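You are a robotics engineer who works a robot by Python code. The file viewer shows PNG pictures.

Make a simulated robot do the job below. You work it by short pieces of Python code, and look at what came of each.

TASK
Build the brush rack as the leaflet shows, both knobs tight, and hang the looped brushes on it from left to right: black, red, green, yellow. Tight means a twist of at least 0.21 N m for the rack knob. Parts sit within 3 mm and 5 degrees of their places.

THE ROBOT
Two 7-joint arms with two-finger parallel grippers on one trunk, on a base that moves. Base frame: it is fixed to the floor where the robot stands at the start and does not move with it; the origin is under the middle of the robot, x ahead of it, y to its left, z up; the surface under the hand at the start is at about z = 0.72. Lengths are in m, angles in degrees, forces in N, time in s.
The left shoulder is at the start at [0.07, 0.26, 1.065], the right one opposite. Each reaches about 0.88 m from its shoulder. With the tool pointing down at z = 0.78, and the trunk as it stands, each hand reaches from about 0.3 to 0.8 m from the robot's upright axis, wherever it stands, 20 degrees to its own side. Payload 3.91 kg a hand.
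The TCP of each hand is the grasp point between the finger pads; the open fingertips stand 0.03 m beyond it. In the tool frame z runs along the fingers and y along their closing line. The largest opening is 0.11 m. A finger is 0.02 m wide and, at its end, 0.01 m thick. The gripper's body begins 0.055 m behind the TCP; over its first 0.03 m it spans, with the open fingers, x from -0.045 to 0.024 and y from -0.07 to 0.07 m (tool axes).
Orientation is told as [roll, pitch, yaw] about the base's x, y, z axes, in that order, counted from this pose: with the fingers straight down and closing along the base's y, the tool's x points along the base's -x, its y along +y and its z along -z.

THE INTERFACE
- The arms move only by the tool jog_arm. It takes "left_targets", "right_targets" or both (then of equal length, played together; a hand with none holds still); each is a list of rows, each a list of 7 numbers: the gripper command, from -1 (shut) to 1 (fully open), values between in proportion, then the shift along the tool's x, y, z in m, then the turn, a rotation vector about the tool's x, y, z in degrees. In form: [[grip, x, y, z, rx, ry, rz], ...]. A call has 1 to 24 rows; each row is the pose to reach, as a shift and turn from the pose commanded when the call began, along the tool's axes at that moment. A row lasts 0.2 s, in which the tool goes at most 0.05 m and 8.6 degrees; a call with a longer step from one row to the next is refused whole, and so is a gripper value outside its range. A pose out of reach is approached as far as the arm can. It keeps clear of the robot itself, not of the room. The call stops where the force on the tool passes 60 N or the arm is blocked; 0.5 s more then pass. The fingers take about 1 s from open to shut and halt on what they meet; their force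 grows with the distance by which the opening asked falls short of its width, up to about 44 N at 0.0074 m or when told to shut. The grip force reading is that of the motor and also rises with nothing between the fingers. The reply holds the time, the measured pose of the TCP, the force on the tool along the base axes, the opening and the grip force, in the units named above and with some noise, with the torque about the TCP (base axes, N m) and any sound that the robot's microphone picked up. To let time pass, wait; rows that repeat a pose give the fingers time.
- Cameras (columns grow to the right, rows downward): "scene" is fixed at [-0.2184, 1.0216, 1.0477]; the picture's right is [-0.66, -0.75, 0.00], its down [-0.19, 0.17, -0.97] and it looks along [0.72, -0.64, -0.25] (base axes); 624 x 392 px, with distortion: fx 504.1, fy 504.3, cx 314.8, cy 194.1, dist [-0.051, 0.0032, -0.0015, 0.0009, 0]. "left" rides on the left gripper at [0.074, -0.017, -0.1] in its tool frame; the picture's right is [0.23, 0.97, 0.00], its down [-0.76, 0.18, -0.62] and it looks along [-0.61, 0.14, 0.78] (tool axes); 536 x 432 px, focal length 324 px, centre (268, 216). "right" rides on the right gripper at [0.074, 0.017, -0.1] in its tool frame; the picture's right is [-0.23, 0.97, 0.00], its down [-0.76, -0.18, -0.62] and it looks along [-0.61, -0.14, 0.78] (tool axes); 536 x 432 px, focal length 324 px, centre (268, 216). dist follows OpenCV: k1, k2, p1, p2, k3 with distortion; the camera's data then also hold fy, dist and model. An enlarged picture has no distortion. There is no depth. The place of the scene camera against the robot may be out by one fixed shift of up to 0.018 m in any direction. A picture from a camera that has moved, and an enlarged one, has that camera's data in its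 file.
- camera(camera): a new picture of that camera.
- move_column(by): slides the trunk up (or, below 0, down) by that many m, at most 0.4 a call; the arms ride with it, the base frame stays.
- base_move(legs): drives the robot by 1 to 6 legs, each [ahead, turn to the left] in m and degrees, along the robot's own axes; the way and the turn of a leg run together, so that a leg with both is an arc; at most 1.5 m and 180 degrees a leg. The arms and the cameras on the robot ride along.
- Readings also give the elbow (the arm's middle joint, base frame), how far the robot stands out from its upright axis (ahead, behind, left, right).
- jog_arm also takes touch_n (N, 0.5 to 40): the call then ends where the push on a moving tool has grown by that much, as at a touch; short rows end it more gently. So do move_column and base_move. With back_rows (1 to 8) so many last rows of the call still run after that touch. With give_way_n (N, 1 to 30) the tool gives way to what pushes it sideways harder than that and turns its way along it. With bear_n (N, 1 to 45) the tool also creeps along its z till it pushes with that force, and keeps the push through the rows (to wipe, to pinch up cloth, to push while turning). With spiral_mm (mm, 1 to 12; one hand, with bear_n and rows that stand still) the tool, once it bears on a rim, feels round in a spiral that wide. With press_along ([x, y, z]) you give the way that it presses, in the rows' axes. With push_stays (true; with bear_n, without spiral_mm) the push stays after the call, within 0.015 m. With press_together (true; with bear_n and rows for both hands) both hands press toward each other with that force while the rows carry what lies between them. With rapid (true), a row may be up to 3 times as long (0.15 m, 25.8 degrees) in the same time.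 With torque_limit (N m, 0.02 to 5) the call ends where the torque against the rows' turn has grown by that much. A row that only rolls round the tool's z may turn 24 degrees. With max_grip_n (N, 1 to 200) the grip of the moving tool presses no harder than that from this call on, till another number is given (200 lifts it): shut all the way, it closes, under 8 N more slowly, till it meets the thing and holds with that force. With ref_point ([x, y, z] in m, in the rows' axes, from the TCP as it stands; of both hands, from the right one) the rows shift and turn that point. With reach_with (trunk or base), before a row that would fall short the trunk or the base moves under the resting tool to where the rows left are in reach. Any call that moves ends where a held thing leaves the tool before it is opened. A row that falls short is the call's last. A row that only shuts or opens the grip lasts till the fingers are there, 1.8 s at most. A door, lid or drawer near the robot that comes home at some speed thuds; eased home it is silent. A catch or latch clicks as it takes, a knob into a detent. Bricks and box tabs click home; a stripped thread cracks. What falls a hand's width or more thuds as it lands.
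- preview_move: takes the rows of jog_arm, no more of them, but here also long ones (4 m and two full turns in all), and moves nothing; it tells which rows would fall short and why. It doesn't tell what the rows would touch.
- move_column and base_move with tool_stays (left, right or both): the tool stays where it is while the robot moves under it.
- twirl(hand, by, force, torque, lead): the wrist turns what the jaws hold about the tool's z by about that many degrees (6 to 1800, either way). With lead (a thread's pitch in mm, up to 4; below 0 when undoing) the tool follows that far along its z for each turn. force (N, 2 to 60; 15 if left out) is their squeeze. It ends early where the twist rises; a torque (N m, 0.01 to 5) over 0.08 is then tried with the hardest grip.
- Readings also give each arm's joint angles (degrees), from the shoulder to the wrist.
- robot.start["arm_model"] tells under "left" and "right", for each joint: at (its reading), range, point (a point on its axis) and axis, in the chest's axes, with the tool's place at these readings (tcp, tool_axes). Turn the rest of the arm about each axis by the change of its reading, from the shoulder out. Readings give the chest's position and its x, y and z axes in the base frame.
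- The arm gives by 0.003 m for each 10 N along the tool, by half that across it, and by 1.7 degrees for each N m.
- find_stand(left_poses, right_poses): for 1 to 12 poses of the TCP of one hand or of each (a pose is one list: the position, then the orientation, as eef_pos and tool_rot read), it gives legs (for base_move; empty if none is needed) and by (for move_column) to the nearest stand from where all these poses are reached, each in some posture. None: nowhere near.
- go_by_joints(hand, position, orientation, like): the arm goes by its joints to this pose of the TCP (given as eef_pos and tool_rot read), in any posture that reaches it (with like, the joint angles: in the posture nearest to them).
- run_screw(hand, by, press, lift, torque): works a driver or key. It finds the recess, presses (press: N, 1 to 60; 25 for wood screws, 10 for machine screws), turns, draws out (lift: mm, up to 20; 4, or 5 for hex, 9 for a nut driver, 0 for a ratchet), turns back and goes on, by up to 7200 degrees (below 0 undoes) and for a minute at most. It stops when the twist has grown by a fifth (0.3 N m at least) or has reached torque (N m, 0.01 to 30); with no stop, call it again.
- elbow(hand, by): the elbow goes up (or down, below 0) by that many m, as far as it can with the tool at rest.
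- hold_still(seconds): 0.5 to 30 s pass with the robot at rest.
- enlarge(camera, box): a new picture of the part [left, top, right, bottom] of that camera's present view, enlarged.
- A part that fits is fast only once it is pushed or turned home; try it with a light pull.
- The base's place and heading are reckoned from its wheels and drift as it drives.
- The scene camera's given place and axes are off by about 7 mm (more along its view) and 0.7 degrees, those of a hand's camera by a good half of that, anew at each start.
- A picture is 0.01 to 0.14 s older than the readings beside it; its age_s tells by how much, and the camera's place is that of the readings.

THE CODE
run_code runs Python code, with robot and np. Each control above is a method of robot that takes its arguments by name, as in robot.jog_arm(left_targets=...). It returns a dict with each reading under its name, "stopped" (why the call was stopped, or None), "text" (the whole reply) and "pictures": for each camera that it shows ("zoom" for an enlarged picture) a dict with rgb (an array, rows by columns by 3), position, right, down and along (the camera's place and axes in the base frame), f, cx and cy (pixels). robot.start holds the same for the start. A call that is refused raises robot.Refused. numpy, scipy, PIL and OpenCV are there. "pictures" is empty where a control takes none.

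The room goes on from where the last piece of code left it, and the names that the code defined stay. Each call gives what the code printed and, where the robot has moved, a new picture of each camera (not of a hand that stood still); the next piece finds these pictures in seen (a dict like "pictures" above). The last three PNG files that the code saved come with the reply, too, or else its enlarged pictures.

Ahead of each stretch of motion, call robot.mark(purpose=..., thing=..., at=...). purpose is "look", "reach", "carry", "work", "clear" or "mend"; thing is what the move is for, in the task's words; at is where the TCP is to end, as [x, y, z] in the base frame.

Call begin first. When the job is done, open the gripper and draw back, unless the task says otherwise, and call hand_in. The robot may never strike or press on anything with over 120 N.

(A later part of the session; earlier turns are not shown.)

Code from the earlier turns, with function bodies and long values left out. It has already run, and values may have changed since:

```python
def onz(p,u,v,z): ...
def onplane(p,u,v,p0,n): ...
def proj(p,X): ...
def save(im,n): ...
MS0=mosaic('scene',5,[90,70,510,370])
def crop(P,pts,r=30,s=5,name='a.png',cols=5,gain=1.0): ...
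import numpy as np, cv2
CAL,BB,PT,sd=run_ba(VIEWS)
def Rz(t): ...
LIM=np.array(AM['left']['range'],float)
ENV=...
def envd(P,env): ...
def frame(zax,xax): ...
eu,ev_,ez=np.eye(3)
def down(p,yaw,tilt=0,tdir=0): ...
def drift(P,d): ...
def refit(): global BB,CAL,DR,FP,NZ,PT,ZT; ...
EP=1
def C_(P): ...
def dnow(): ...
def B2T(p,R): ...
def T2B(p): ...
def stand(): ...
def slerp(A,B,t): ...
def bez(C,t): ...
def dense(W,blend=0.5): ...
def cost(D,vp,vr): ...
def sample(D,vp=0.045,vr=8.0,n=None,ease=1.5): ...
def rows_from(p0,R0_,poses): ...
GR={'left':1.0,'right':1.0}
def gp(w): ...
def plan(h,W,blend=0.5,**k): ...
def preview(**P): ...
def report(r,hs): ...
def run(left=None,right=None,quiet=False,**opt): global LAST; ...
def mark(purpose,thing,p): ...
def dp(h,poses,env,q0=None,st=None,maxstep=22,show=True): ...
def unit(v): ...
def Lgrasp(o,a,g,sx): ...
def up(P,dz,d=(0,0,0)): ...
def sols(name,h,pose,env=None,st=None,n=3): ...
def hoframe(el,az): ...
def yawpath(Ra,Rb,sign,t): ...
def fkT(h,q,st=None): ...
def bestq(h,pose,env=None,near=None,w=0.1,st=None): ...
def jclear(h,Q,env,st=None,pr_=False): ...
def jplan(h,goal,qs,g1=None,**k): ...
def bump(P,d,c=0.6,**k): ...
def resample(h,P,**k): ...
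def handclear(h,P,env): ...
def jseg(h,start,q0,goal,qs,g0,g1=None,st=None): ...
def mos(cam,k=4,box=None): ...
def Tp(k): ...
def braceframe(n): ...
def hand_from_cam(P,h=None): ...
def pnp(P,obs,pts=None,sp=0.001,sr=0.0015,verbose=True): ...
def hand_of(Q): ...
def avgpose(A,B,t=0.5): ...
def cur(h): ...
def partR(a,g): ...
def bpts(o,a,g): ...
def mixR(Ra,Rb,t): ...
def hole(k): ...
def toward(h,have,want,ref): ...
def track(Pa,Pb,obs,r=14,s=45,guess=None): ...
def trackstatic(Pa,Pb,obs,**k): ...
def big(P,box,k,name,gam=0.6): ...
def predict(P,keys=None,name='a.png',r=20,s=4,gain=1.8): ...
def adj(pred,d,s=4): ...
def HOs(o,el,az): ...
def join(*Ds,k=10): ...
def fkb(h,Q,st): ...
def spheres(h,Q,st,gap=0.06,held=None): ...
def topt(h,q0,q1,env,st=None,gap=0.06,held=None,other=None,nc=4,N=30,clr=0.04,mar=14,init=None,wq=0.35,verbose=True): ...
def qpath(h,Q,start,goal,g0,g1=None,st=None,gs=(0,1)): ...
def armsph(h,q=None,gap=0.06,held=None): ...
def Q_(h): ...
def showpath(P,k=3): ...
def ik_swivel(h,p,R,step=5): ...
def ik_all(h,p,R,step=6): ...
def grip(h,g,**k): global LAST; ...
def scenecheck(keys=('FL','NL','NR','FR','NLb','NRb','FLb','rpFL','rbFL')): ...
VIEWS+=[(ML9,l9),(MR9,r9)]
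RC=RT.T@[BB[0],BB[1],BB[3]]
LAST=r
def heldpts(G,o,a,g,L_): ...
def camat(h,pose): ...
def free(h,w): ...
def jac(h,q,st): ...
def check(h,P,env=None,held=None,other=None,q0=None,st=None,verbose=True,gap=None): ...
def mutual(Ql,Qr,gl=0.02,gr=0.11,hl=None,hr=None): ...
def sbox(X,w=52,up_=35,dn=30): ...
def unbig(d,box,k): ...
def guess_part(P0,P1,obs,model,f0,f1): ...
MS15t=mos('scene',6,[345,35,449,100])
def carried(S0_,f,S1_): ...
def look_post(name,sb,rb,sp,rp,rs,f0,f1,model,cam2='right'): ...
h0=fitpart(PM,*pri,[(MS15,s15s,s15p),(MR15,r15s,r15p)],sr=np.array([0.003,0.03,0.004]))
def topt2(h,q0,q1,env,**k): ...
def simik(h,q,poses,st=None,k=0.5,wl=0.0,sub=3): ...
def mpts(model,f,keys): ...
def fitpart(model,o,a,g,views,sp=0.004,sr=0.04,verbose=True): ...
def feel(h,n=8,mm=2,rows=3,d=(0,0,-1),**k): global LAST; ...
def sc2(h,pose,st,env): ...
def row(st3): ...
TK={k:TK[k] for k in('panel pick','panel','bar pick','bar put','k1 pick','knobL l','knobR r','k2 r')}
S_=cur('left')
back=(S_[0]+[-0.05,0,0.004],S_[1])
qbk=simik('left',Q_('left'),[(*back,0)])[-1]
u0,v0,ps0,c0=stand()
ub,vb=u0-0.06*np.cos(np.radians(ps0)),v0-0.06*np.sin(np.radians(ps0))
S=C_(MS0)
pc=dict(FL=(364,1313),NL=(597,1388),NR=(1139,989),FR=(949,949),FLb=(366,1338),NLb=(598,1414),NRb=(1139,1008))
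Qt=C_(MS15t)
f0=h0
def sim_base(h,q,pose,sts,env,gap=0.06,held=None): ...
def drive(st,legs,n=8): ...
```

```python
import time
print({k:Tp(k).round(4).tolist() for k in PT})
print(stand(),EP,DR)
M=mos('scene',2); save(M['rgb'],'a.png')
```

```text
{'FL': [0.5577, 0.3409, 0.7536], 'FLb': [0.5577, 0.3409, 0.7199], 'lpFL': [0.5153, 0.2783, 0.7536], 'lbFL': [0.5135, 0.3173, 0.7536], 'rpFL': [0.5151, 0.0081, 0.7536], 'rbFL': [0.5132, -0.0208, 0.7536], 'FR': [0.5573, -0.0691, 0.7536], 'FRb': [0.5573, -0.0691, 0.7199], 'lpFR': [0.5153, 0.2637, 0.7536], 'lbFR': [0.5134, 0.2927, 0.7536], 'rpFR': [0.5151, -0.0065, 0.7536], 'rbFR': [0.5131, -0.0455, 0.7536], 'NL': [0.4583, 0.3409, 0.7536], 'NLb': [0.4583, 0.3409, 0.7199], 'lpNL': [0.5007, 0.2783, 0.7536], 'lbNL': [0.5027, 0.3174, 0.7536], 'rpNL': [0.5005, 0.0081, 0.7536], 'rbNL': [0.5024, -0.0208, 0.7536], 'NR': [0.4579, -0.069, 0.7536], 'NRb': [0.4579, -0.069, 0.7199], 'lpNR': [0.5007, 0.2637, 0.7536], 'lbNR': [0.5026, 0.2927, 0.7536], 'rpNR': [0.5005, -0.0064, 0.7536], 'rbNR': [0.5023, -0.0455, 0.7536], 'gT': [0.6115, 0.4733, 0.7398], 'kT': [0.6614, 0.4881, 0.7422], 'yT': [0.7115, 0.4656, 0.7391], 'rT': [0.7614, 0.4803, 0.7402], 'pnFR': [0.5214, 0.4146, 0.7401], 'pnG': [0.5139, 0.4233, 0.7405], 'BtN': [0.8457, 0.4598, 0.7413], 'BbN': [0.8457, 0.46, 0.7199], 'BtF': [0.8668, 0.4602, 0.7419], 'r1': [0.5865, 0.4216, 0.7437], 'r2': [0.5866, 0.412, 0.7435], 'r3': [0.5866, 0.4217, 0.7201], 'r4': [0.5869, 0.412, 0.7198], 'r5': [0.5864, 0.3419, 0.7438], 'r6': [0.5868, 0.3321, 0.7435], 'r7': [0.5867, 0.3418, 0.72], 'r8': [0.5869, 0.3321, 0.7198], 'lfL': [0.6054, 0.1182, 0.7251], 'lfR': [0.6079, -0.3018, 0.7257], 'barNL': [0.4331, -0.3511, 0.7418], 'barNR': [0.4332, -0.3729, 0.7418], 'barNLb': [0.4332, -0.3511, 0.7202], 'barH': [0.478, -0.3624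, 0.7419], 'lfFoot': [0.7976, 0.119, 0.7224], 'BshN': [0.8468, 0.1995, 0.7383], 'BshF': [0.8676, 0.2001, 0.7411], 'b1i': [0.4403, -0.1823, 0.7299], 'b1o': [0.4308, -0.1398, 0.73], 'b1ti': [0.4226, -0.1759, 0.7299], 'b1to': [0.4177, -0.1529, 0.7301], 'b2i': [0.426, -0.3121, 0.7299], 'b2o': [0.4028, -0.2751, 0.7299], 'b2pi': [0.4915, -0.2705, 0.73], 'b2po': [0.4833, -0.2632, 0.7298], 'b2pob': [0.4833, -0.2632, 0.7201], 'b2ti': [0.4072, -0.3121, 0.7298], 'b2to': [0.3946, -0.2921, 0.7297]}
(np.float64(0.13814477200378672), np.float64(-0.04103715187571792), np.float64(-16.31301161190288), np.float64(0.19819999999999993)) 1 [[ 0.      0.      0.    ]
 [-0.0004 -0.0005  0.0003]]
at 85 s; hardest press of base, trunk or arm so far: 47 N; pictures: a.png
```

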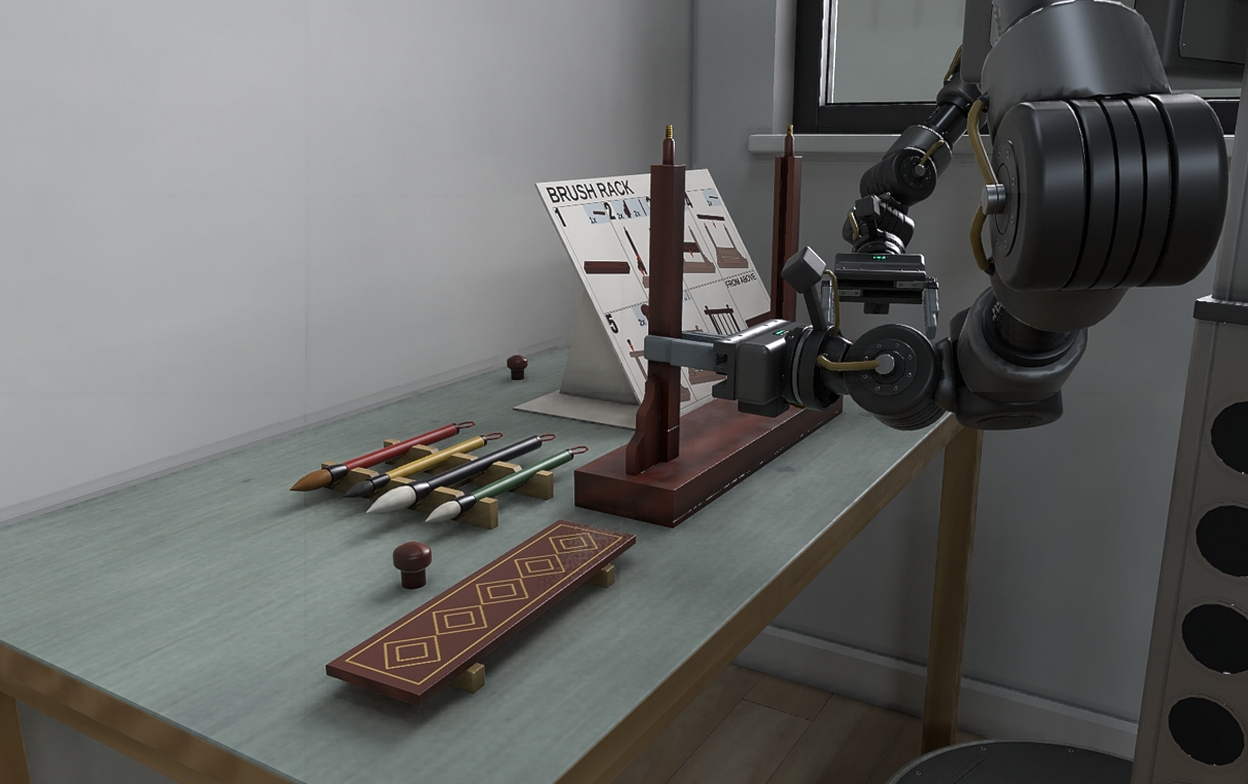

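```python
import os,glob
print(sorted(os.listdir('.'))[:80])
ML=mos('left',2,[0,0,536,432]); save(ML['rgb'],'a.png')
MR=mos('right',2,[0,0,536,432]); save(MR['rgb'],'b.png')
print([ (i,v[0]['cam'],v[0]['rgb'].shape) if isinstance(v,(tuple,list)) else type(v) for i,v in enumerate(VIEWS)])
```

```text
['.link', '.mark', '.new', '.shown', 'a.png', 'b.png', 'c.png', 'l.png', 'l1.png', 'l1a.png', 'now.json', 'pics', 'printed.txt', 'r.png', 'r1.png', 'r1a.png', 's.png']
[(0, 'scene', (1500, 2100, 3)), (1, 'left', (1200, 2144, 3)), (2, 'right', (1160, 2144, 3)), (3, 'left', (1200, 2144, 3)), (4, 'right', (1160, 2144, 3)), (5, 'left', (1160, 2144, 3)), (6, 'right', (1160, 2144, 3)), (7, 'left', (1160, 2144, 3)), (8, 'left', (1200, 1450, 3)), (9, 'left', (1040, 2144, 3)), (10, 'left', (800, 1624, 3)), (11, 'right', (920, 1344, 3))]
at 85 s; hardest press of base, trunk or arm so far: 47 N; pictures: a.png, b.png
```

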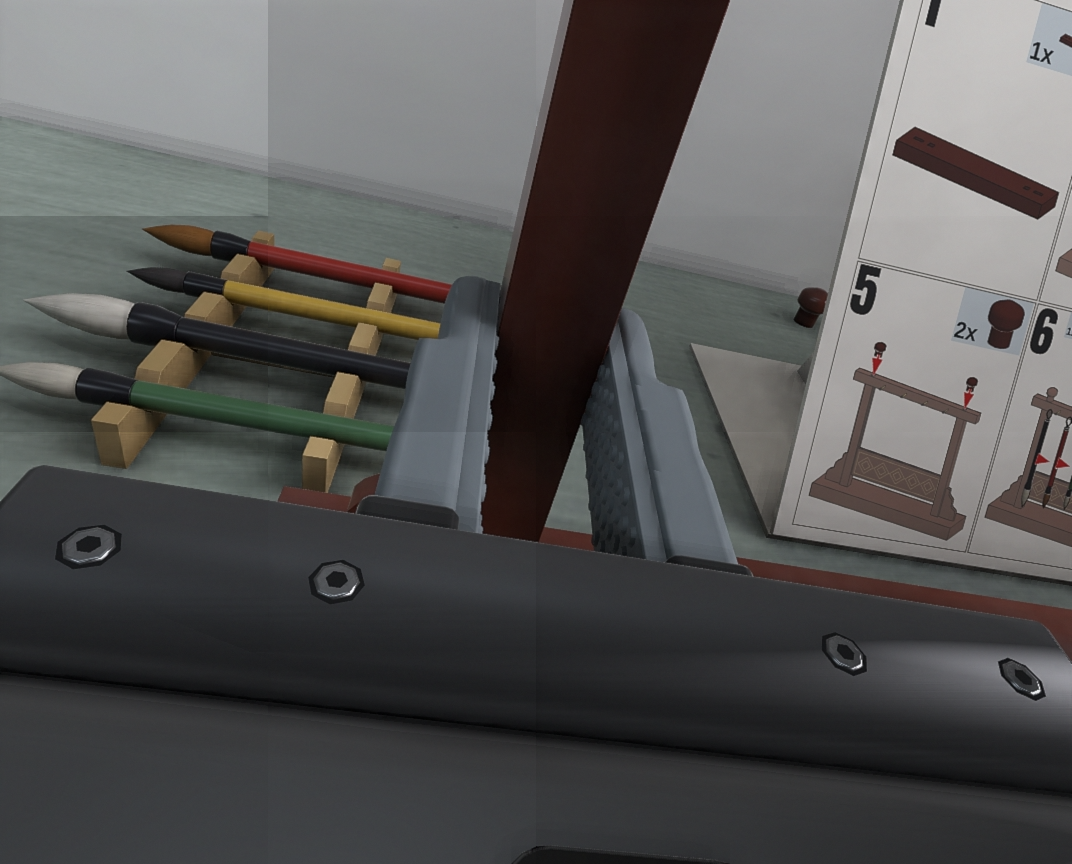

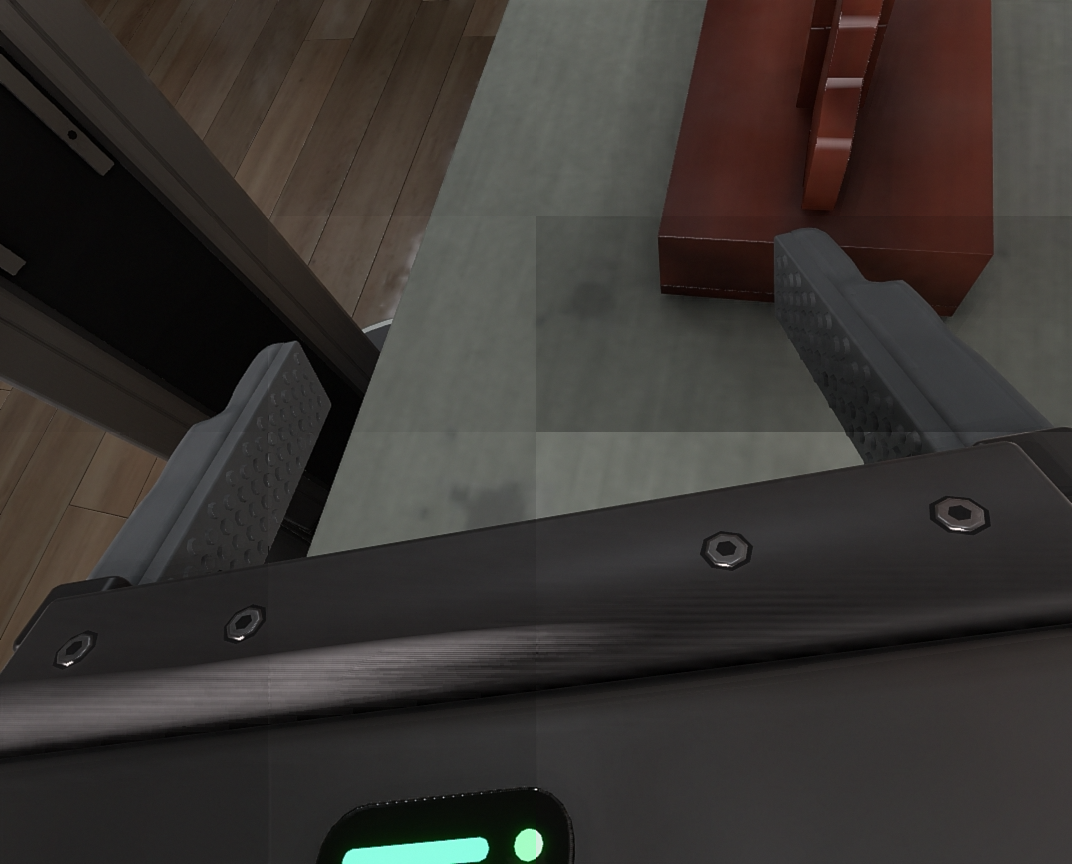

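```python
def rectleaf(P,s=3200):
    Q=C_(P); o=Tp('lfL'); e1=np.array([0.006,-1,0]);e1/=np.linalg.norm(e1); e2=np.array([0.4793,0,0.8776])
    W,H=int(0.425*s),int(0.30*s); x,y=np.meshgrid(np.arange(W)/s,(H-np.arange(H))/s)
    X=o+x[...,None]*e1+y[...,None]*e2; w=proj(Q,X).astype(np.float32)
    return cv2.remap(P['rgb'],w[...,0],w[...,1],cv2.INTER_CUBIC)
T_=[cv2.resize(rectleaf(v[0],1000),None,fx=1,fy=1) for v in VIEWS]
save(np.vstack([np.hstack(T_[i:i+4]) for i in range(0,12,4)]),'a.png')
print(os.listdir('pics')[:20],len(os.listdir('pics')))
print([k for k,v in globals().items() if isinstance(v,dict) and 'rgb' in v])
```

```text
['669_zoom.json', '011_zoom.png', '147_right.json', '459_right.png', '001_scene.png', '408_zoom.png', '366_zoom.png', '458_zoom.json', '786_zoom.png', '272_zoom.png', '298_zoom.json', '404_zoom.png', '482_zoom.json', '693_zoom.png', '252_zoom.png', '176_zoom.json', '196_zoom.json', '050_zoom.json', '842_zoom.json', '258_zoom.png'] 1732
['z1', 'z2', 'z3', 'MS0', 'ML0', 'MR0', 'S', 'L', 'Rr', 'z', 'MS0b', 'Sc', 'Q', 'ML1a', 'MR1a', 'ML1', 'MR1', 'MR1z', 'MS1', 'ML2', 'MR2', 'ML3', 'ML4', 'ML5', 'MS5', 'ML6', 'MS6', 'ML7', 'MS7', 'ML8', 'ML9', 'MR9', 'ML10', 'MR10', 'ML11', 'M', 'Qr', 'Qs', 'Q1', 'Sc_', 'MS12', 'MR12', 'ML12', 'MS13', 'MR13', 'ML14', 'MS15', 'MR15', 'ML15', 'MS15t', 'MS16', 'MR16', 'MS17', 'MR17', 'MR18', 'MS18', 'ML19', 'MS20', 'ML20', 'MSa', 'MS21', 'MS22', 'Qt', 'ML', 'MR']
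at 85 s; hardest press of base, trunk or arm so far: 47 N; pictures: a.png
```

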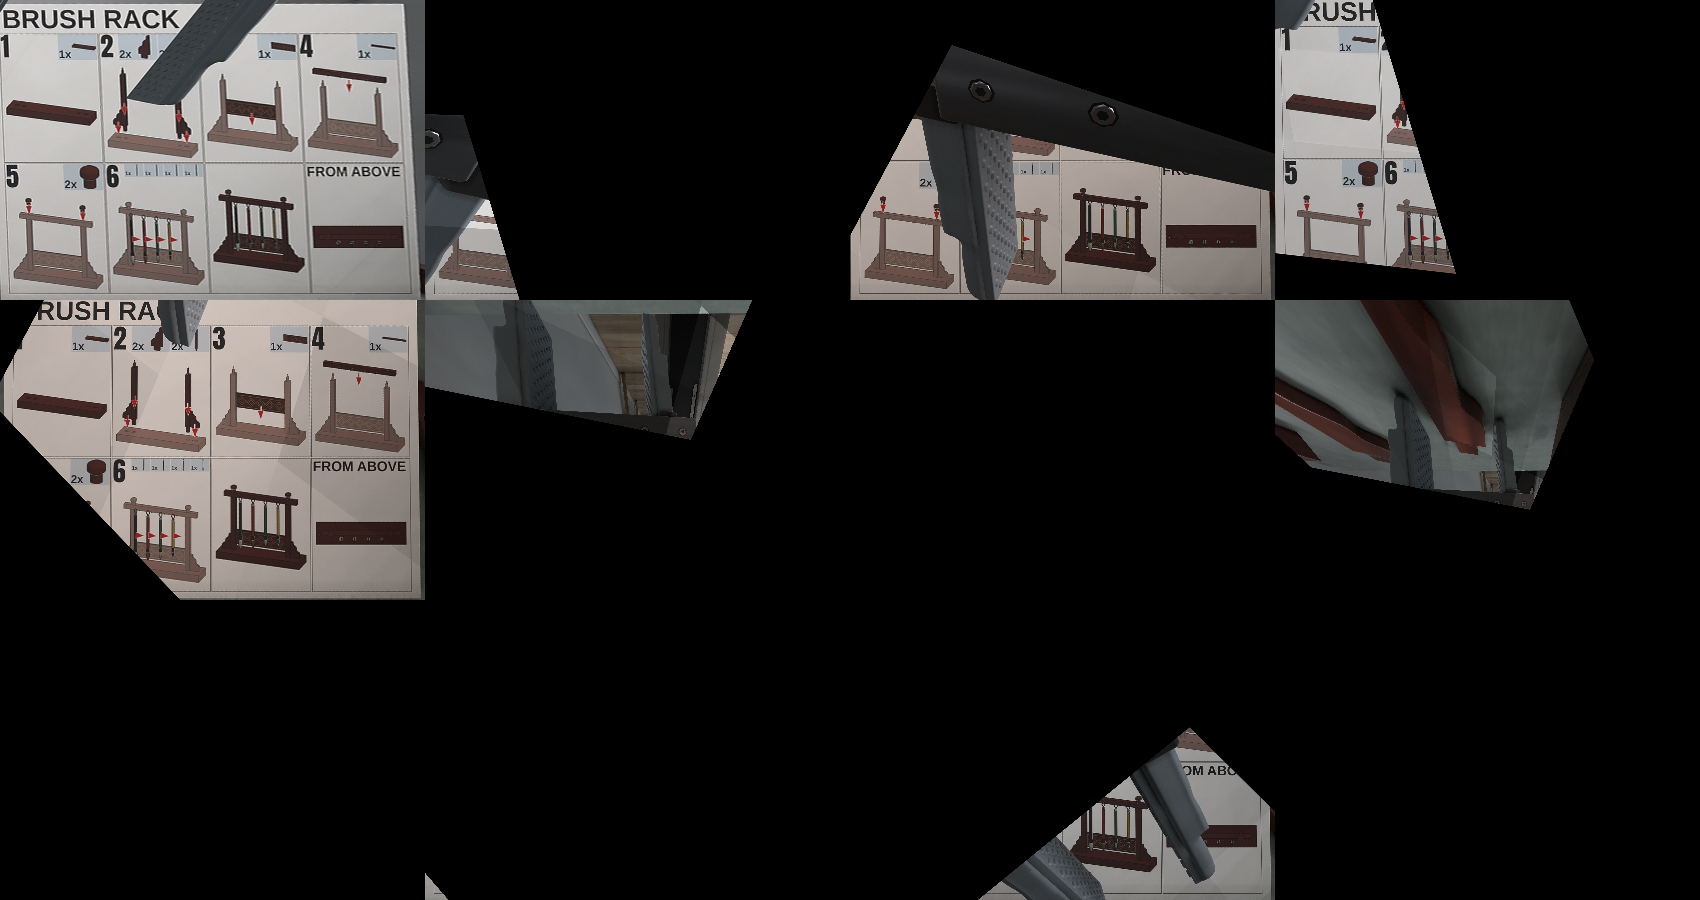

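```python
A=rectleaf(VIEWS[4][0],4200); save((255*(A/255.)**0.75).astype(np.uint8),'a.png')
```

```text
at 85 s; hardest press of base, trunk or arm so far: 47 N; pictures: a.png
```

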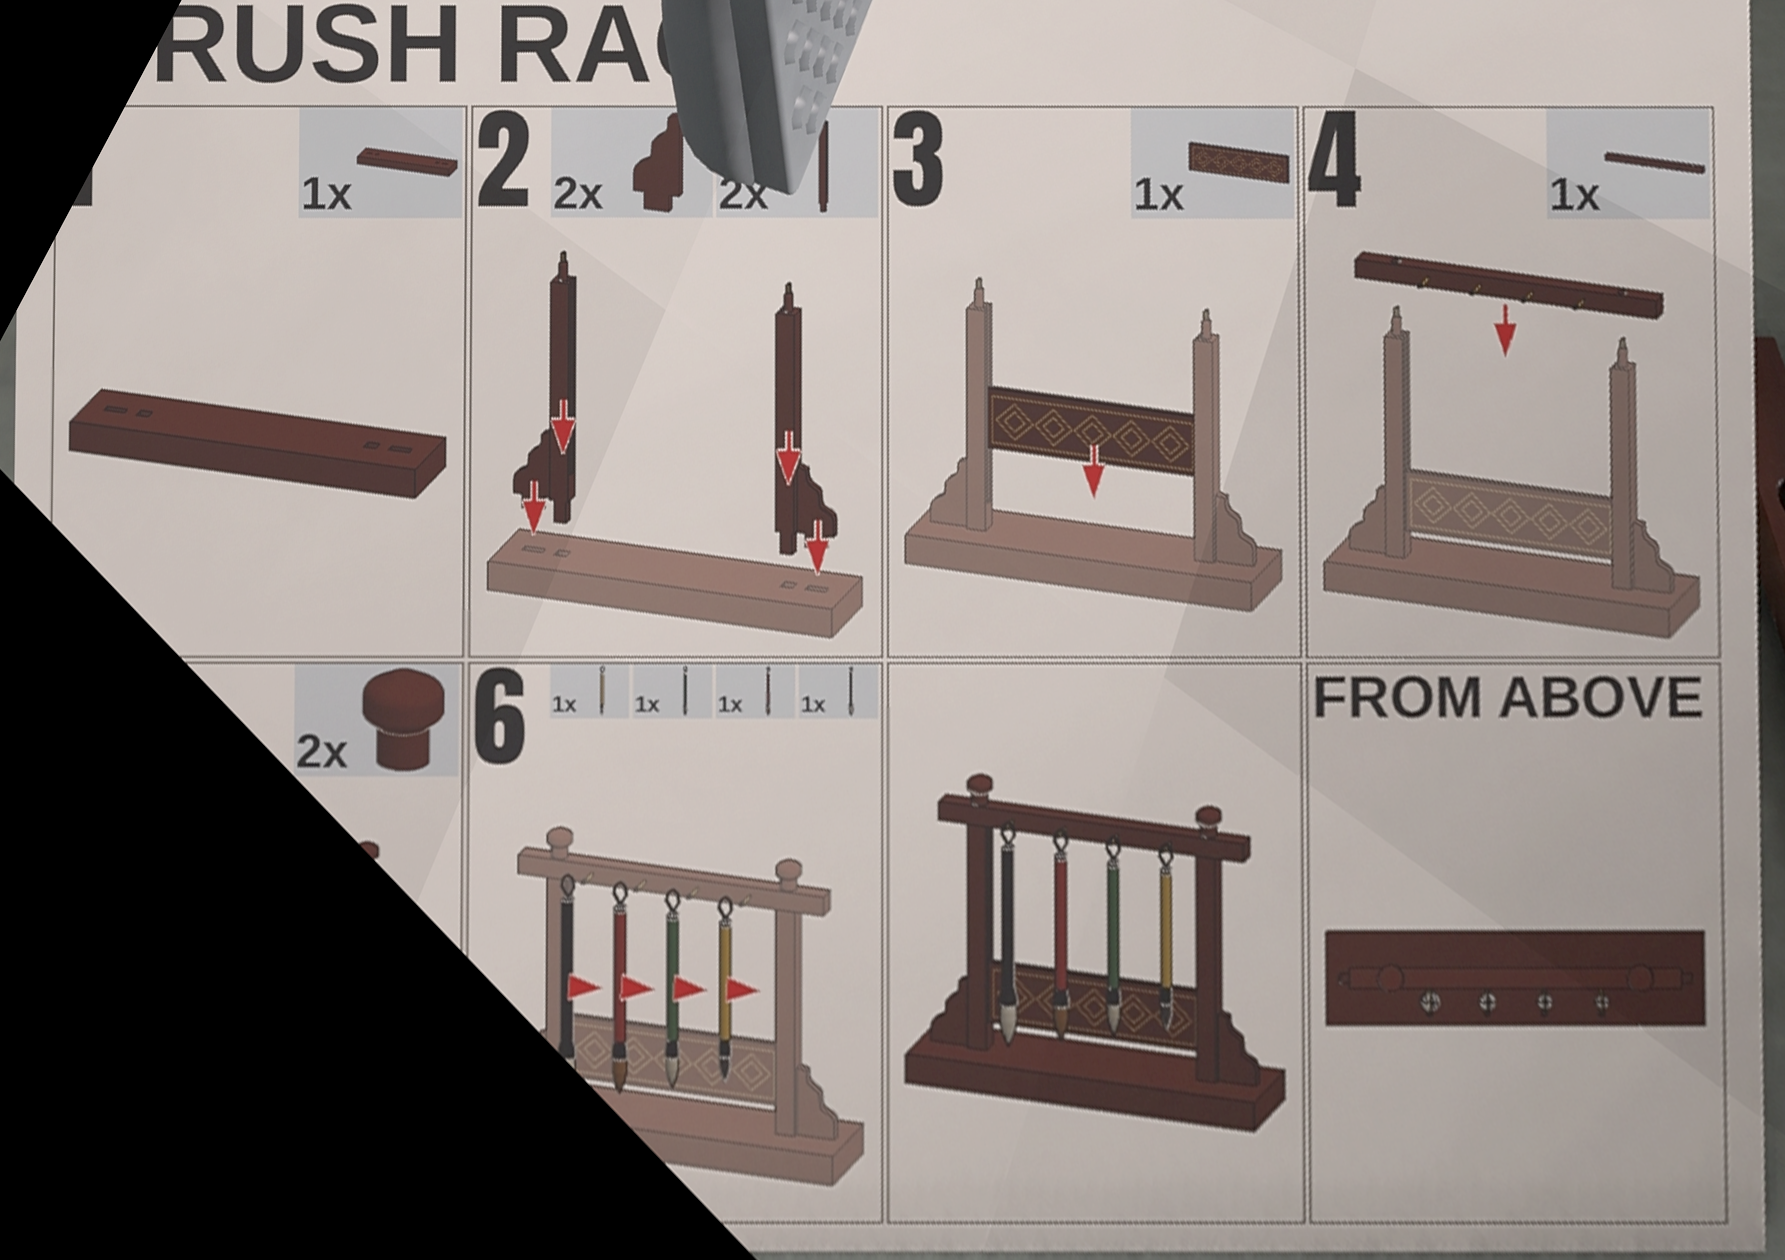

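```python
p,R=cur('left'); back=(p+[-0.05,0,0.004],R)
GR0=dict(GR)
P0=sample(dense([(p,R,gp(0.046)),(back[0],R,gp(0.046))]))
Qb,_,_=check('left',P0)
st0=stand(); sts=drive(st0,[[-0.06,32.3]],12); print(np.round(sts[-1],3))
ql=sim_base('left',Qb[-1],back,sts,ENV,0.046); qr=sim_base('right',Q_('right'),cur('right'),sts,ENV,0.11)
S2=sts[-1]
for c in (0.198,0.22,0.24,0.26,0.28):
    st=(*S2[:3],c); print('col',c)
    G=down([0.481,0.540,0.757],-90+2.8)
    sols('pick',"left",G,{k:v for k,v in ENV.items() if k!='panel'},st)
    for z in(1.075,0.95,0.8186):
        sols('put %.2f'%z,'left',(np.array([0.484,RC[1],z]),frame(eu,ev_)),ENV,st)
print(LAST['text'])
```

```text
check left rows 3 end q [ -48.   33.  -37.  115.   71.   22. -155.] margin 13 (j5)
   arm [160, 183, 192]
   hand [77, 95, 96]
   fing [7, 23, 33]
[ 0.079 -0.041 15.987  0.198]
left end q [  -9.   34.  -51.  110.   40.    2. -162.] arm clr [192, 191, 190, 189, 188, 187, 186, 184, 183, 182, 181, 180] err 0.0 margin 9
right end q [  56.   61. -114.  107.   -9.   25. -149.] arm clr [42, 41, 39, 39, 38, 39, 39, 40, 42, 44, 45, 47] err 0.0 margin 23
col 0.198
pick             hand 0.084 [73, 40, -114, 61, -53, 4, 12] 31 | [76, 1, 122, 61, 55, 2, 101] 24 | [31, 14, 28, 59, -59, -94, -75] 21 | 
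put 1.07         hand 0.107 [-7, -3, -44, 140, 36, -37, -122] 4 | 
put 0.95         hand 0.107 [5, 18, -71, 120, 58, -17, -96] 24 | 
put 0.82         hand 0.030 [-2, 14, -61, 94, 46, 3, -80] 37 | 
col 0.22
pick             hand 0.084 [70, 38, -113, 57, -51, 5, 10] 33 | [30, 16, 22, 55, -55, -87, -75] 28 | [72, 1, 121, 55, 55, 1, 105] 24 | 
put 1.07         hand 0.107 [-9, -1, -43, 137, 32, -33, -117] 7 | 
put 0.95         hand 0.107 [4, 18, -70, 116, 56, -14, -93] 28 | 
put 0.82         hand 0.030 [-1, 14, -63, 89, 48, 5, -76] 36 | 
col 0.24
pick             hand 0.084 [67, 37, -111, 52, -51, 5, 7] 33 | [29, 17, 18, 52, -49, -83, -79] 32 | [70, 3, 121, 50, 54, 2, 108] 26 | 
put 1.07         hand 0.107 [-11, 0, -42, 134, 29, -29, -113] 10 | 
put 0.95         hand 0.107 [2, 18, -66, 113, 52, -11, -90] 31 | 
put 0.82         hand 0.030 [-1, 12, -63, 84, 48, 9, -74] 35 | 
col 0.26
pick             hand 0.084 [28, 17, 16, 50, -39, -80, -87] 35 | [65, 34, -114, 46, -48, 8, 7] 31 | [66, 4, 119, 43, 55, 1, 113] 27 | 
put 1.07         hand 0.107 [12, 16, -76, 131, 68, -26, -109] 13 | 
put 0.95         hand 0.107 [-1, 17, -63, 109, 48, -7, -89] 35 | 
put 0.82         hand 0.030 [1, 11, -65, 77, 50, 11, -69] 34 | 
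col 0.28
pick             hand 0.084 [27, 12, 18, 50, -10, -80, -115] 35 | [63, 31, -119, 41, -44, 13, 9] 26 | [64, 7, 125, 37, 51, 7, 112] 22 | 
put 1.07         hand 0.107 [10, 17, -75, 128, 65, -23, -104] 16 | 
put 0.95         hand 0.107 [-3, 15, -59, 105, 44, -4, -87] 38 | 
put 0.82         hand 0.030 [2, 10, -68, 71, 53, 13, -64] 30 | 
clock: 85.3
left_eef_pos: [0.3868, 0.3994, 0.8588]
left_tool_rot: [174.8, 89.0, 10.8]
left_contact_force: [0.9, -0.5, 1.4]
left_mean force: [-0.09, 0.21, 3.0]
left_wrist_torque: [-0.04, 0.03, -0.02]
left_finger_gap: 0.0212
left_grasp_force: 44.4
left_joint angles: [-41.9, 35.6, -36.9, 114.1, 69.7, 15.0, -154.5]
left_elbow: [0.0179, 0.4668, 1.0099]
right_eef_pos: [0.4798, -0.0292, 0.8199]
right_tool_rot: [0.2, 62.3, -53.1]
right_contact_force: [0.2, 0.6, -0.4]
right_mean force: [-0.03, 0.08, -0.05]
right_wrist_torque: [0.02, -0.01, 0.04]
right_finger_gap: 0.1099
right_grasp_force: 0.1
right_joint angles: [69.9, 23.1, -124.5, 93.5, -14.5, 32.5, -144.1]
right_elbow: [0.5466, -0.3836, 1.1269]
left joints allow a turn about the tool's z of: [20.0, -330.0]
the left tool went since the first touch: [-0.0004, -0.0005, -0.027]
trunk travel left (down, up): [-0.774, 0.166]
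robot x, y, heading: [0.1454, -0.0019, 0.2]
stands out: [0.501, 0.284, 0.546, 0.465]
chest position: [0.1445, 0.0008, 1.2638]
chest axes: [[1.0, 0.0059, -0.0002], [-0.0059, 1.0, -0.0001], [0.0002, 0.0001, 1.0]]
hardest press of base, trunk or arm so far: 47 N
stops so far: 1
stopped in row 3 (left hand): it sank and bears again, or is held from two sides; the commanded pose is now the measured one
at 85 s; hardest press of base, trunk or arm so far: 47 N; pictures: none, as the robot has not moved
```

```python
ENV['bar']=([0.613,-0.362,0.731],[0.181,0.012,0.011],None)
for z in (0.757,0.86,0.92):
    G=down([0.613,-0.362,z],0)
    sols('now  bar z%.2f'%z,'right',G,ENV,st0,4)
    sols('S2   bar','right',G,ENV,(*S2[:3],0.198),4)
    sols('S2.26 bar','right',G,ENV,(*S2[:3],0.26),4)
for z in(1.06,1.10):
    G=down([0.508,RC[1],z],-90); sols('put %.2f'%z,'right',G,ENV,(*S2[:3],0.26),4)
```

```text
now  bar z0.76   hand 0.011 [75, 15, -117, 70, -57, -4, 131] 27 | [29, -6, 9, 65, -71, -100, 49] 13 | [29, -4, -27, 66, 68, -100, -59] 12 | 
S2   bar         hand 0.011 [69, 57, -112, 91, -51, -12, 138] 33 | [69, -7, 111, 88, 66, -20, -155] 16 | [9, 4, 30, 95, -3, -105, -11] 10 | 
S2.26 bar        hand 0.011 [58, 53, -106, 80, -46, -12, 131] 38 | [13, 8, 41, 76, -62, -93, 37] 22 | [13, 7, 16, 77, 58, -93, -59] 22 | [67, -3, 122, 79, 53, -16, -151] 20 | 
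now  bar z0.86   hand 0.059 [90, 17, -122, 86, -58, 3, 143] 25 | 
S2   bar         hand 0.059 [90, 62, -121, 105, -60, -8, 146] 23 | [78, -9, 103, 102, 78, -15, -167] 5 | 
S2.26 bar        hand 0.059 [78, 59, -117, 97, -54, -10, 142] 30 | [72, -8, 106, 94, 72, -19, -160] 12 | 
now  bar z0.92   hand 0.087 [98, 18, -121, 91, -61, 6, 147] 23 | 
S2   bar         hand 0.087 [102, 64, -125, 110, -66, -3, 150] 18 | [-57, 137, 7, 113, -28, 4, 160] 9 | 
S2.26 bar        hand 0.087 [89, 62, -120, 105, -60, -8, 146] 23 | [78, -9, 102, 102, 78, -15, -167] 5 | 
put 1.06         hand 0.108 [103, -9, -108, 90, -70, 12, -65] 14 | 
put 1.10         hand 0.146 [108, -8, -107, 92, -69, 17, -64] 15 |
at 85 s; hardest press of base, trunk or arm so far: 47 N; pictures: none, as the robot has not moved
```

```python
for pos in ([0.613,-0.362,0.86],[0.60,-0.33,0.88],[0.56,-0.33,0.88]):
    G=down(pos,0); q1=bestq('right',G,ENV,Q_('right'))
    Qr_=topt2('right',Q_('right'),q1,ENV,gap=0.08)
    Pr=sample(qpath('right',Qr_,cur('right'),G,1,gp(0.06)))
    Q,d,m=check('right',Pr)
    q=sim_base('right',Q[-1],G,sts+[(*S2[:3],0.23),(*S2[:3],0.26)],ENV,0.06)
    print('elbow',fkb('right',q[None],(*S2[:3],0.26))[3].round(3))
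```

```text
topt cost 25.6  min clr(mid) 0.039  margin 15  len 0.29 rot 281
check right rows 37 end q [ 77.  21. -95.  81. -78. -11. 133.] margin 5 (j5)
   arm [39, 31, 23, 16, 10, 5, 1, -3, -6, -8, -10, -11, -12, -11, -11, -9, -7, -5, -2, 2, 6, 10, 15, 16, 17, 18, 20, 23, 26, 29, 33, 37, 43, 48, 55, 62, 65]
   hand [98, 96, 94, 92, 92, 93, 92, 91, 92, 90, 85, 82, 80, 80, 82, 85, 92, 100, 110, 111, 106, 102, 99, 96, 94, 92, 90, 90, 92, 92, 92, 94, 92, 86, 77, 63, 59]
   fing [62, 67, 71, 67, 64, 61, 58, 56, 55, 54, 54, 55, 57, 59, 62, 65, 69, 74, 70, 64, 58, 54, 50, 47, 45, 43, 42, 43, 47, 53, 61, 68, 67, 59, 51, 44, 42]
right end q [  69.   61. -101.   96.  -61.  -13.  139.] arm clr [61, 57, 53, 50, 48, 46, 44, 42, 41, 41, 40, 40, 47, 54] err 0.0 margin 7
elbow [[ 0.49  -0.523  1.243]]
topt cost 25.5  min clr(mid) 0.040  margin 21  len 0.27 rot 281
check right rows 37 end q [ 80.  19. -97.  88. -79.  -9. 142.] margin 4 (j5)
   arm [39, 31, 23, 16, 9, 4, 0, -4, -7, -9, -11, -12, -13, -13, -12, -11, -9, -7, -4, -1, 3, 7, 12, 17, 23, 30, 36, 42, 44, 47, 50, 53, 57, 62, 67, 72, 74]
   hand [98, 96, 94, 93, 93, 93, 91, 90, 90, 88, 83, 79, 77, 77, 78, 81, 85, 91, 100, 107, 102, 99, 96, 94, 93, 92, 91, 89, 89, 90, 92, 92, 93, 93, 90, 82, 79]
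   fing [61, 66, 71, 69, 66, 63, 61, 59, 56, 53, 53, 55, 60, 62, 65, 68, 72, 72, 65, 59, 54, 50, 47, 44, 43, 42, 42, 43, 44, 46, 50, 56, 62, 69, 67, 61, 59]
right end q [  73.   59. -105.  103.  -63.  -15.  147.] arm clr [70, 67, 64, 62, 60, 58, 56, 55, 54, 53, 53, 53, 58, 64] err 0.0 margin 6
elbow [[ 0.502 -0.513  1.256]]
topt cost 25.9  min clr(mid) 0.040  margin 18  len 0.26 rot 285
check right rows 38 end q [ 80.  23. -98.  99. -79. -11. 149.] margin 4 (j5)
   arm [40, 34, 28, 23, 19, 16, 13, 11, 9, 8, 7, 7, 7, 7, 8, 9, 10, 11, 12, 13, 15, 17, 19, 22, 25, 29, 31, 31, 32, 32, 33, 35, 37, 40, 43, 47, 52, 54]
   hand [99, 97, 95, 94, 93, 89, 86, 84, 82, 73, 65, 60, 56, 53, 53, 54, 57, 63, 71, 81, 86, 82, 80, 78, 78, 79, 81, 83, 85, 89, 96, 101, 105, 111, 117, 118, 116, 114]
   fing [62, 68, 72, 67, 64, 60, 57, 55, 53, 53, 53, 54, 56, 58, 62, 65, 70, 73, 65, 59, 53, 49, 45, 43, 42, 42, 43, 45, 48, 52, 57, 64, 72, 81, 90, 96, 94, 94]
right end q [  73.   62. -107.  111.  -62.  -19.  152.] arm clr [51, 49, 47, 46, 44, 43, 42, 42, 41, 41, 40, 40, 46, 51] err 0.0 margin 6
elbow [[ 0.491 -0.526  1.256]]
at 85 s; hardest press of base, trunk or arm so far: 47 N; pictures: none, as the robot has not moved
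```

```python
for c in(0.26,0.28):
  for legs in ([[-0.06,32.3]],[[-0.06,0],[0,32.3]],[[0,32.3],[-0.06,0]]):
    cs=[(*st0[:3],x) for x in np.linspace(0.2,c,4)]; s_=drive((*st0[:3],c),legs,8 if len(legs)==1 else 4); print(c,legs,np.round(s_[-1],3))
    qr=sim_base('right',Q_('right'),cur('right'),cs+s_,ENV,0.11)
    ql=sim_base('left',Qb[-1],up(back,c-0.198),s_,ENV,0.046)
```

```text
0.26 [[-0.06, 32.3]] [ 0.079 -0.041 15.987  0.26 ]
right end q [  51.   54. -116.   95.   -3.   30. -151.] arm clr [43, 52, 62, 73, 71, 71, 70, 69, 69, 70, 72, 75] err 0.0 margin 21
left end q [  -9.   34.  -50.  111.   39.    2. -162.] arm clr [237, 236, 234, 231, 229, 227, 225, 224] err 0.0 margin 9
0.26 [[-0.06, 0], [0, 32.3]] [ 0.081 -0.024 15.987  0.26 ]
right end q [  51.   56. -118.   95.   -2.   31. -152.] arm clr [43, 52, 62, 73, 79, 86, 94, 102, 90, 86, 82, 85] err 0.0 margin 20
left end q [ -11.   31.  -49.  111.   38.    2. -165.] arm clr [238, 237, 235, 234, 232, 229, 226, 224] err 0.0 margin 7
0.26 [[0, 32.3], [-0.06, 0]] [ 0.08  -0.058 15.987  0.26 ]
right end q [  50.   53. -114.   96.   -4.   28. -151.] arm clr [43, 52, 62, 73, 66, 58, 58, 65, 64, 64, 65, 66] err 0.0 margin 17
left end q [  -9.   36.  -50.  110.   40.    2. -159.] arm clr [237, 234, 231, 228, 227, 226, 225, 224] err 0.0 margin 8
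0.28 [[-0.06, 32.3]] [ 0.079 -0.041 15.987  0.28 ]
right end q [  49.   52. -116.   91.   -1.   31. -151.] arm clr [43, 56, 70, 85, 83, 83, 81, 79, 79, 80, 82, 85] err 0.0 margin 21
left end q [  -9.   34.  -50.  111.   39.    2. -162.] arm clr [253, 252, 249, 247, 245, 243, 241, 239] err 0.0 margin 9
0.28 [[-0.06, 0], [0, 32.3]] [ 0.081 -0.024 15.987  0.28 ]
right end q [  49.   53. -118.   91.   -0.   33. -152.] arm clr [43, 56, 70, 85, 92, 99, 107, 116, 103, 97, 92, 95] err 0.0 margin 20
left end q [ -11.   31.  -49.  111.   38.    2. -165.] arm clr [254, 253, 251, 250, 247, 244, 241, 239] err 0.0 margin 7
0.28 [[0, 32.3], [-0.06, 0]] [ 0.08  -0.058 15.987  0.28 ]
right end q [  48.   51. -115.   92.   -2.   29. -151.] arm clr [43, 56, 70, 85, 75, 68, 67, 74, 73, 74, 75, 76] err 0.0 margin 17
left end q [  -9.   36.  -50.  110.   40.    2. -159.] arm clr [253, 250, 247, 244, 243, 241, 240, 239] err 0.0 margin 8
at 85 s; hardest press of base, trunk or arm so far: 47 N; pictures: none, as the robot has not moved
```

```python
p,R=cur('left'); back=(p+[-0.06,0,0.004],R)
mark('clear','left post',back[0])
grip('left',gp(0.046))
r=run(left=plan('left',[(back[0],R,gp(0.052))]))
```

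```text
left T [0.4851 0.2718 0.8579] z [ 1.    -0.008  0.018] x [-0.018  0.001  1.   ] F [ 0.2 -0.3  0.1] Tq [-0.   -0.01 -0.02] gap 0.0466 gf 0.1 q [-41.8, 35.6, -36.9, 113.9, 69.6, 15.0, -154.4]
clock 86.1 stopped None ["left joints allow a turn about the tool's z of: [20.0, -330.0]", 'hardest press of base, trunk or arm so far: 47 N', 'stops so far: 1']
left T [0.4241 0.2714 0.8635] z [ 1.    -0.008  0.015] x [-0.015  0.002  1.   ] F [ 0.4  0.9 -0.1] Tq [ 0.01 -0.03 -0.02] gap 0.0552 gf 0.1 q [-50.4, 32.1, -36.0, 115.0, 70.0, 23.3, -154.8]
clock 87.5 stopped None ["left joints allow a turn about the tool's z of: [10.0, -330.0]", 'hardest press of base, trunk or arm so far: 47 N', 'stops so far: 1']
at 88 s; hardest press of base, trunk or arm so far: 47 N; pictures: scene, left
```

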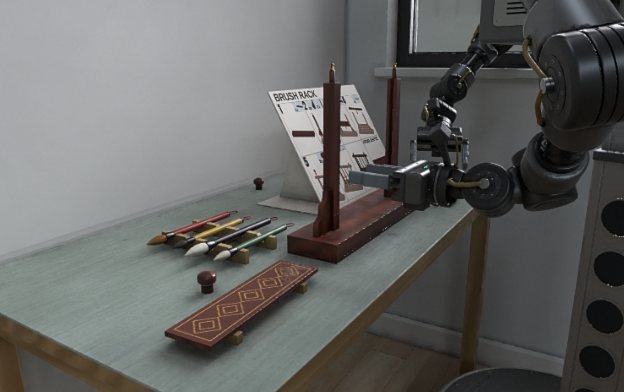

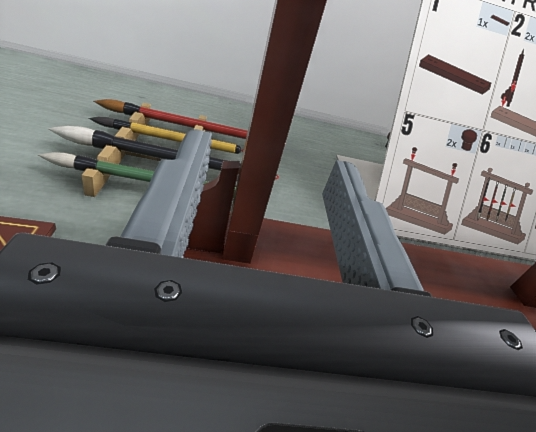

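```python
mark('reach','panel',cur('left')[0]+[0,0,0.07])
r=robot.move_column(by=0.07,tool_stays='right'); LAST=r; report(r,['left','right']); print(stand(),B2T(np.array(r['right_elbow']),np.eye(3))[0])
MLa=mos('left',4); MRa=mos('right',4)
s_=drive(stand(),[[-0.06,32.3]],8)
qr=sim_base('right',Q_('right'),cur('right'),s_,ENV,0.11); ql=sim_base('left',Q_('left'),cur('left'),s_,ENV,0.055)
```

```text
left T [0.424  0.272  0.9334] z [ 1.    -0.01   0.015] x [-0.014  0.003  1.   ] F [-0.2 -0.8  0.3] Tq [0.02 0.   0.01] gap 0.0522 gf 0.0 q [-50.5, 32.0, -35.7, 115.0, 69.8, 23.3, -154.8]
right T [ 0.4505 -0.1648  0.8193] z [-0.302  0.832 -0.465] x [-0.16   0.436  0.885] F [ 0.5 -0.4  0.4] Tq [ 0.02  0.03 -0.03] gap 0.1099 gf 0.1 q [62.5, 18.4, -126.6, 79.7, -12.3, 37.6, -148.9]
clock 89.3 stopped None ['hardest press of base, trunk or arm so far: 47 N', 'stops so far: 1']
(np.float64(0.13727442328322723), np.float64(-0.04255124999163396), np.float64(-16.31301161190288), np.float64(0.2678999999999998)) [ 0.4072 -0.4902  1.1467]
right end q [  51.   53. -118.   94.   -1.   30. -151.] arm clr [79, 78, 76, 75, 74, 75, 77, 81] err 0.0 margin 21
left end q [ -11.   35.  -49.  112.   39.    3. -162.] arm clr [253, 251, 249, 247, 245, 242, 240, 239] err 0.0 margin 9
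at 89 s; hardest press of base, trunk or arm so far: 47 N; pictures: scene, left, 912_zoom.png, 913_zoom.png, 914_zoom.png
```

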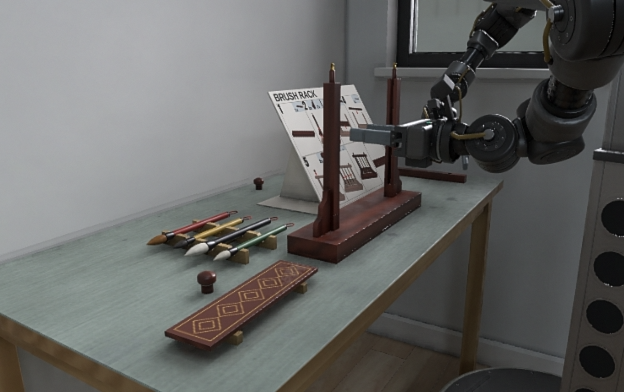

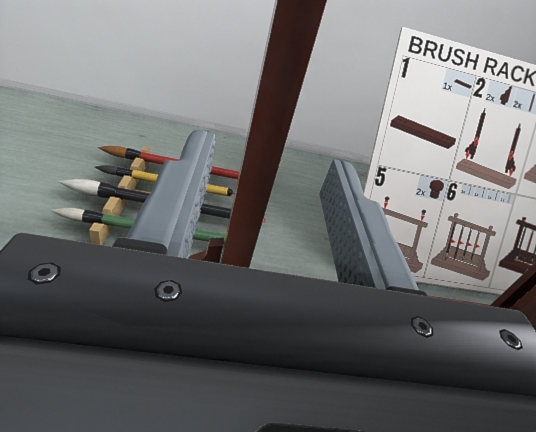

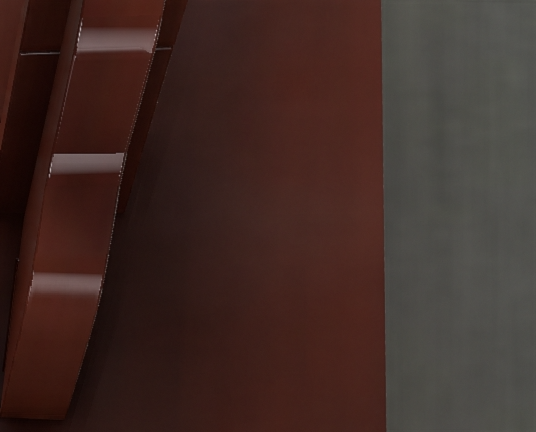

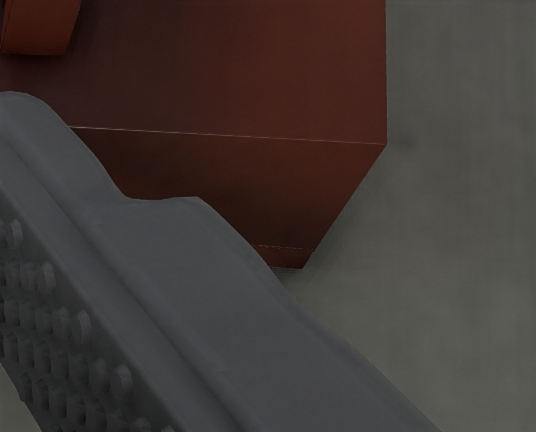

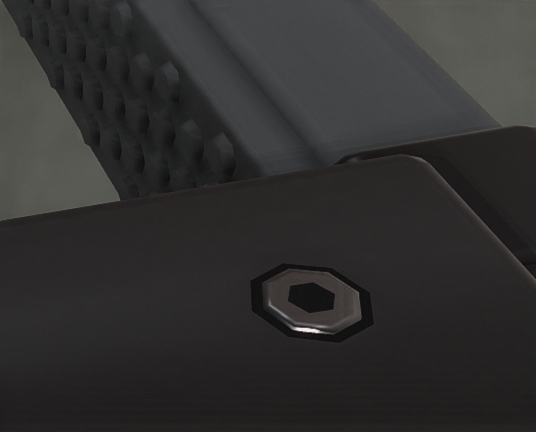

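```python
Ha={h:cur(h) for h in('left','right')}
mark('reach','panel',cur('left')[0])
r=robot.base_move(legs=[[-0.06,32.3]],tool_stays='both'); LAST=r; EP=2; report(r,['left','right']); print(stand(),B2T(np.array(r['right_elbow']),np.eye(3))[0])
MLb=mos('left',4); MRb=mos('right',4)
save(np.vstack([cv2.resize(np.hstack([MLa['rgb'],MRa['rgb']]),None,fx=.4,fy=.4),cv2.resize(np.hstack([MLb['rgb'],MRb['rgb']]),None,fx=.4,fy=.4)]),'a.png')
```

```text
left T [0.4309 0.2633 0.9341] z [ 0.999 -0.035  0.016] x [-0.016  0.003  1.   ] F [-0.2 -0.  -0.3] Tq [-0.03 -0.    0.03] gap 0.0522 gf 0.1 q [-13.3, 33.0, -45.2, 112.0, 35.6, 3.0, -163.5]
right T [ 0.4475 -0.1738  0.8198] z [-0.286  0.836 -0.468] x [-0.151  0.443  0.884] F [-0.6 -0.   0.6] Tq [-0.04 -0.01  0.02] gap 0.1099 gf 0.1 q [52.9, 52.3, -121.8, 93.9, 1.9, 29.9, -149.2]
clock 94.6 stopped None ['hardest press of base, trunk or arm so far: 47 N', 'stops so far: 1']
(np.float64(0.07770651066764214), np.float64(-0.0417488868431679), np.float64(14.613378543409608), np.float64(0.2682)) [ 0.4682 -0.5027  1.1692]
at 95 s; hardest press of base, trunk or arm so far: 47 N; pictures: scene, right, left, a.png
```

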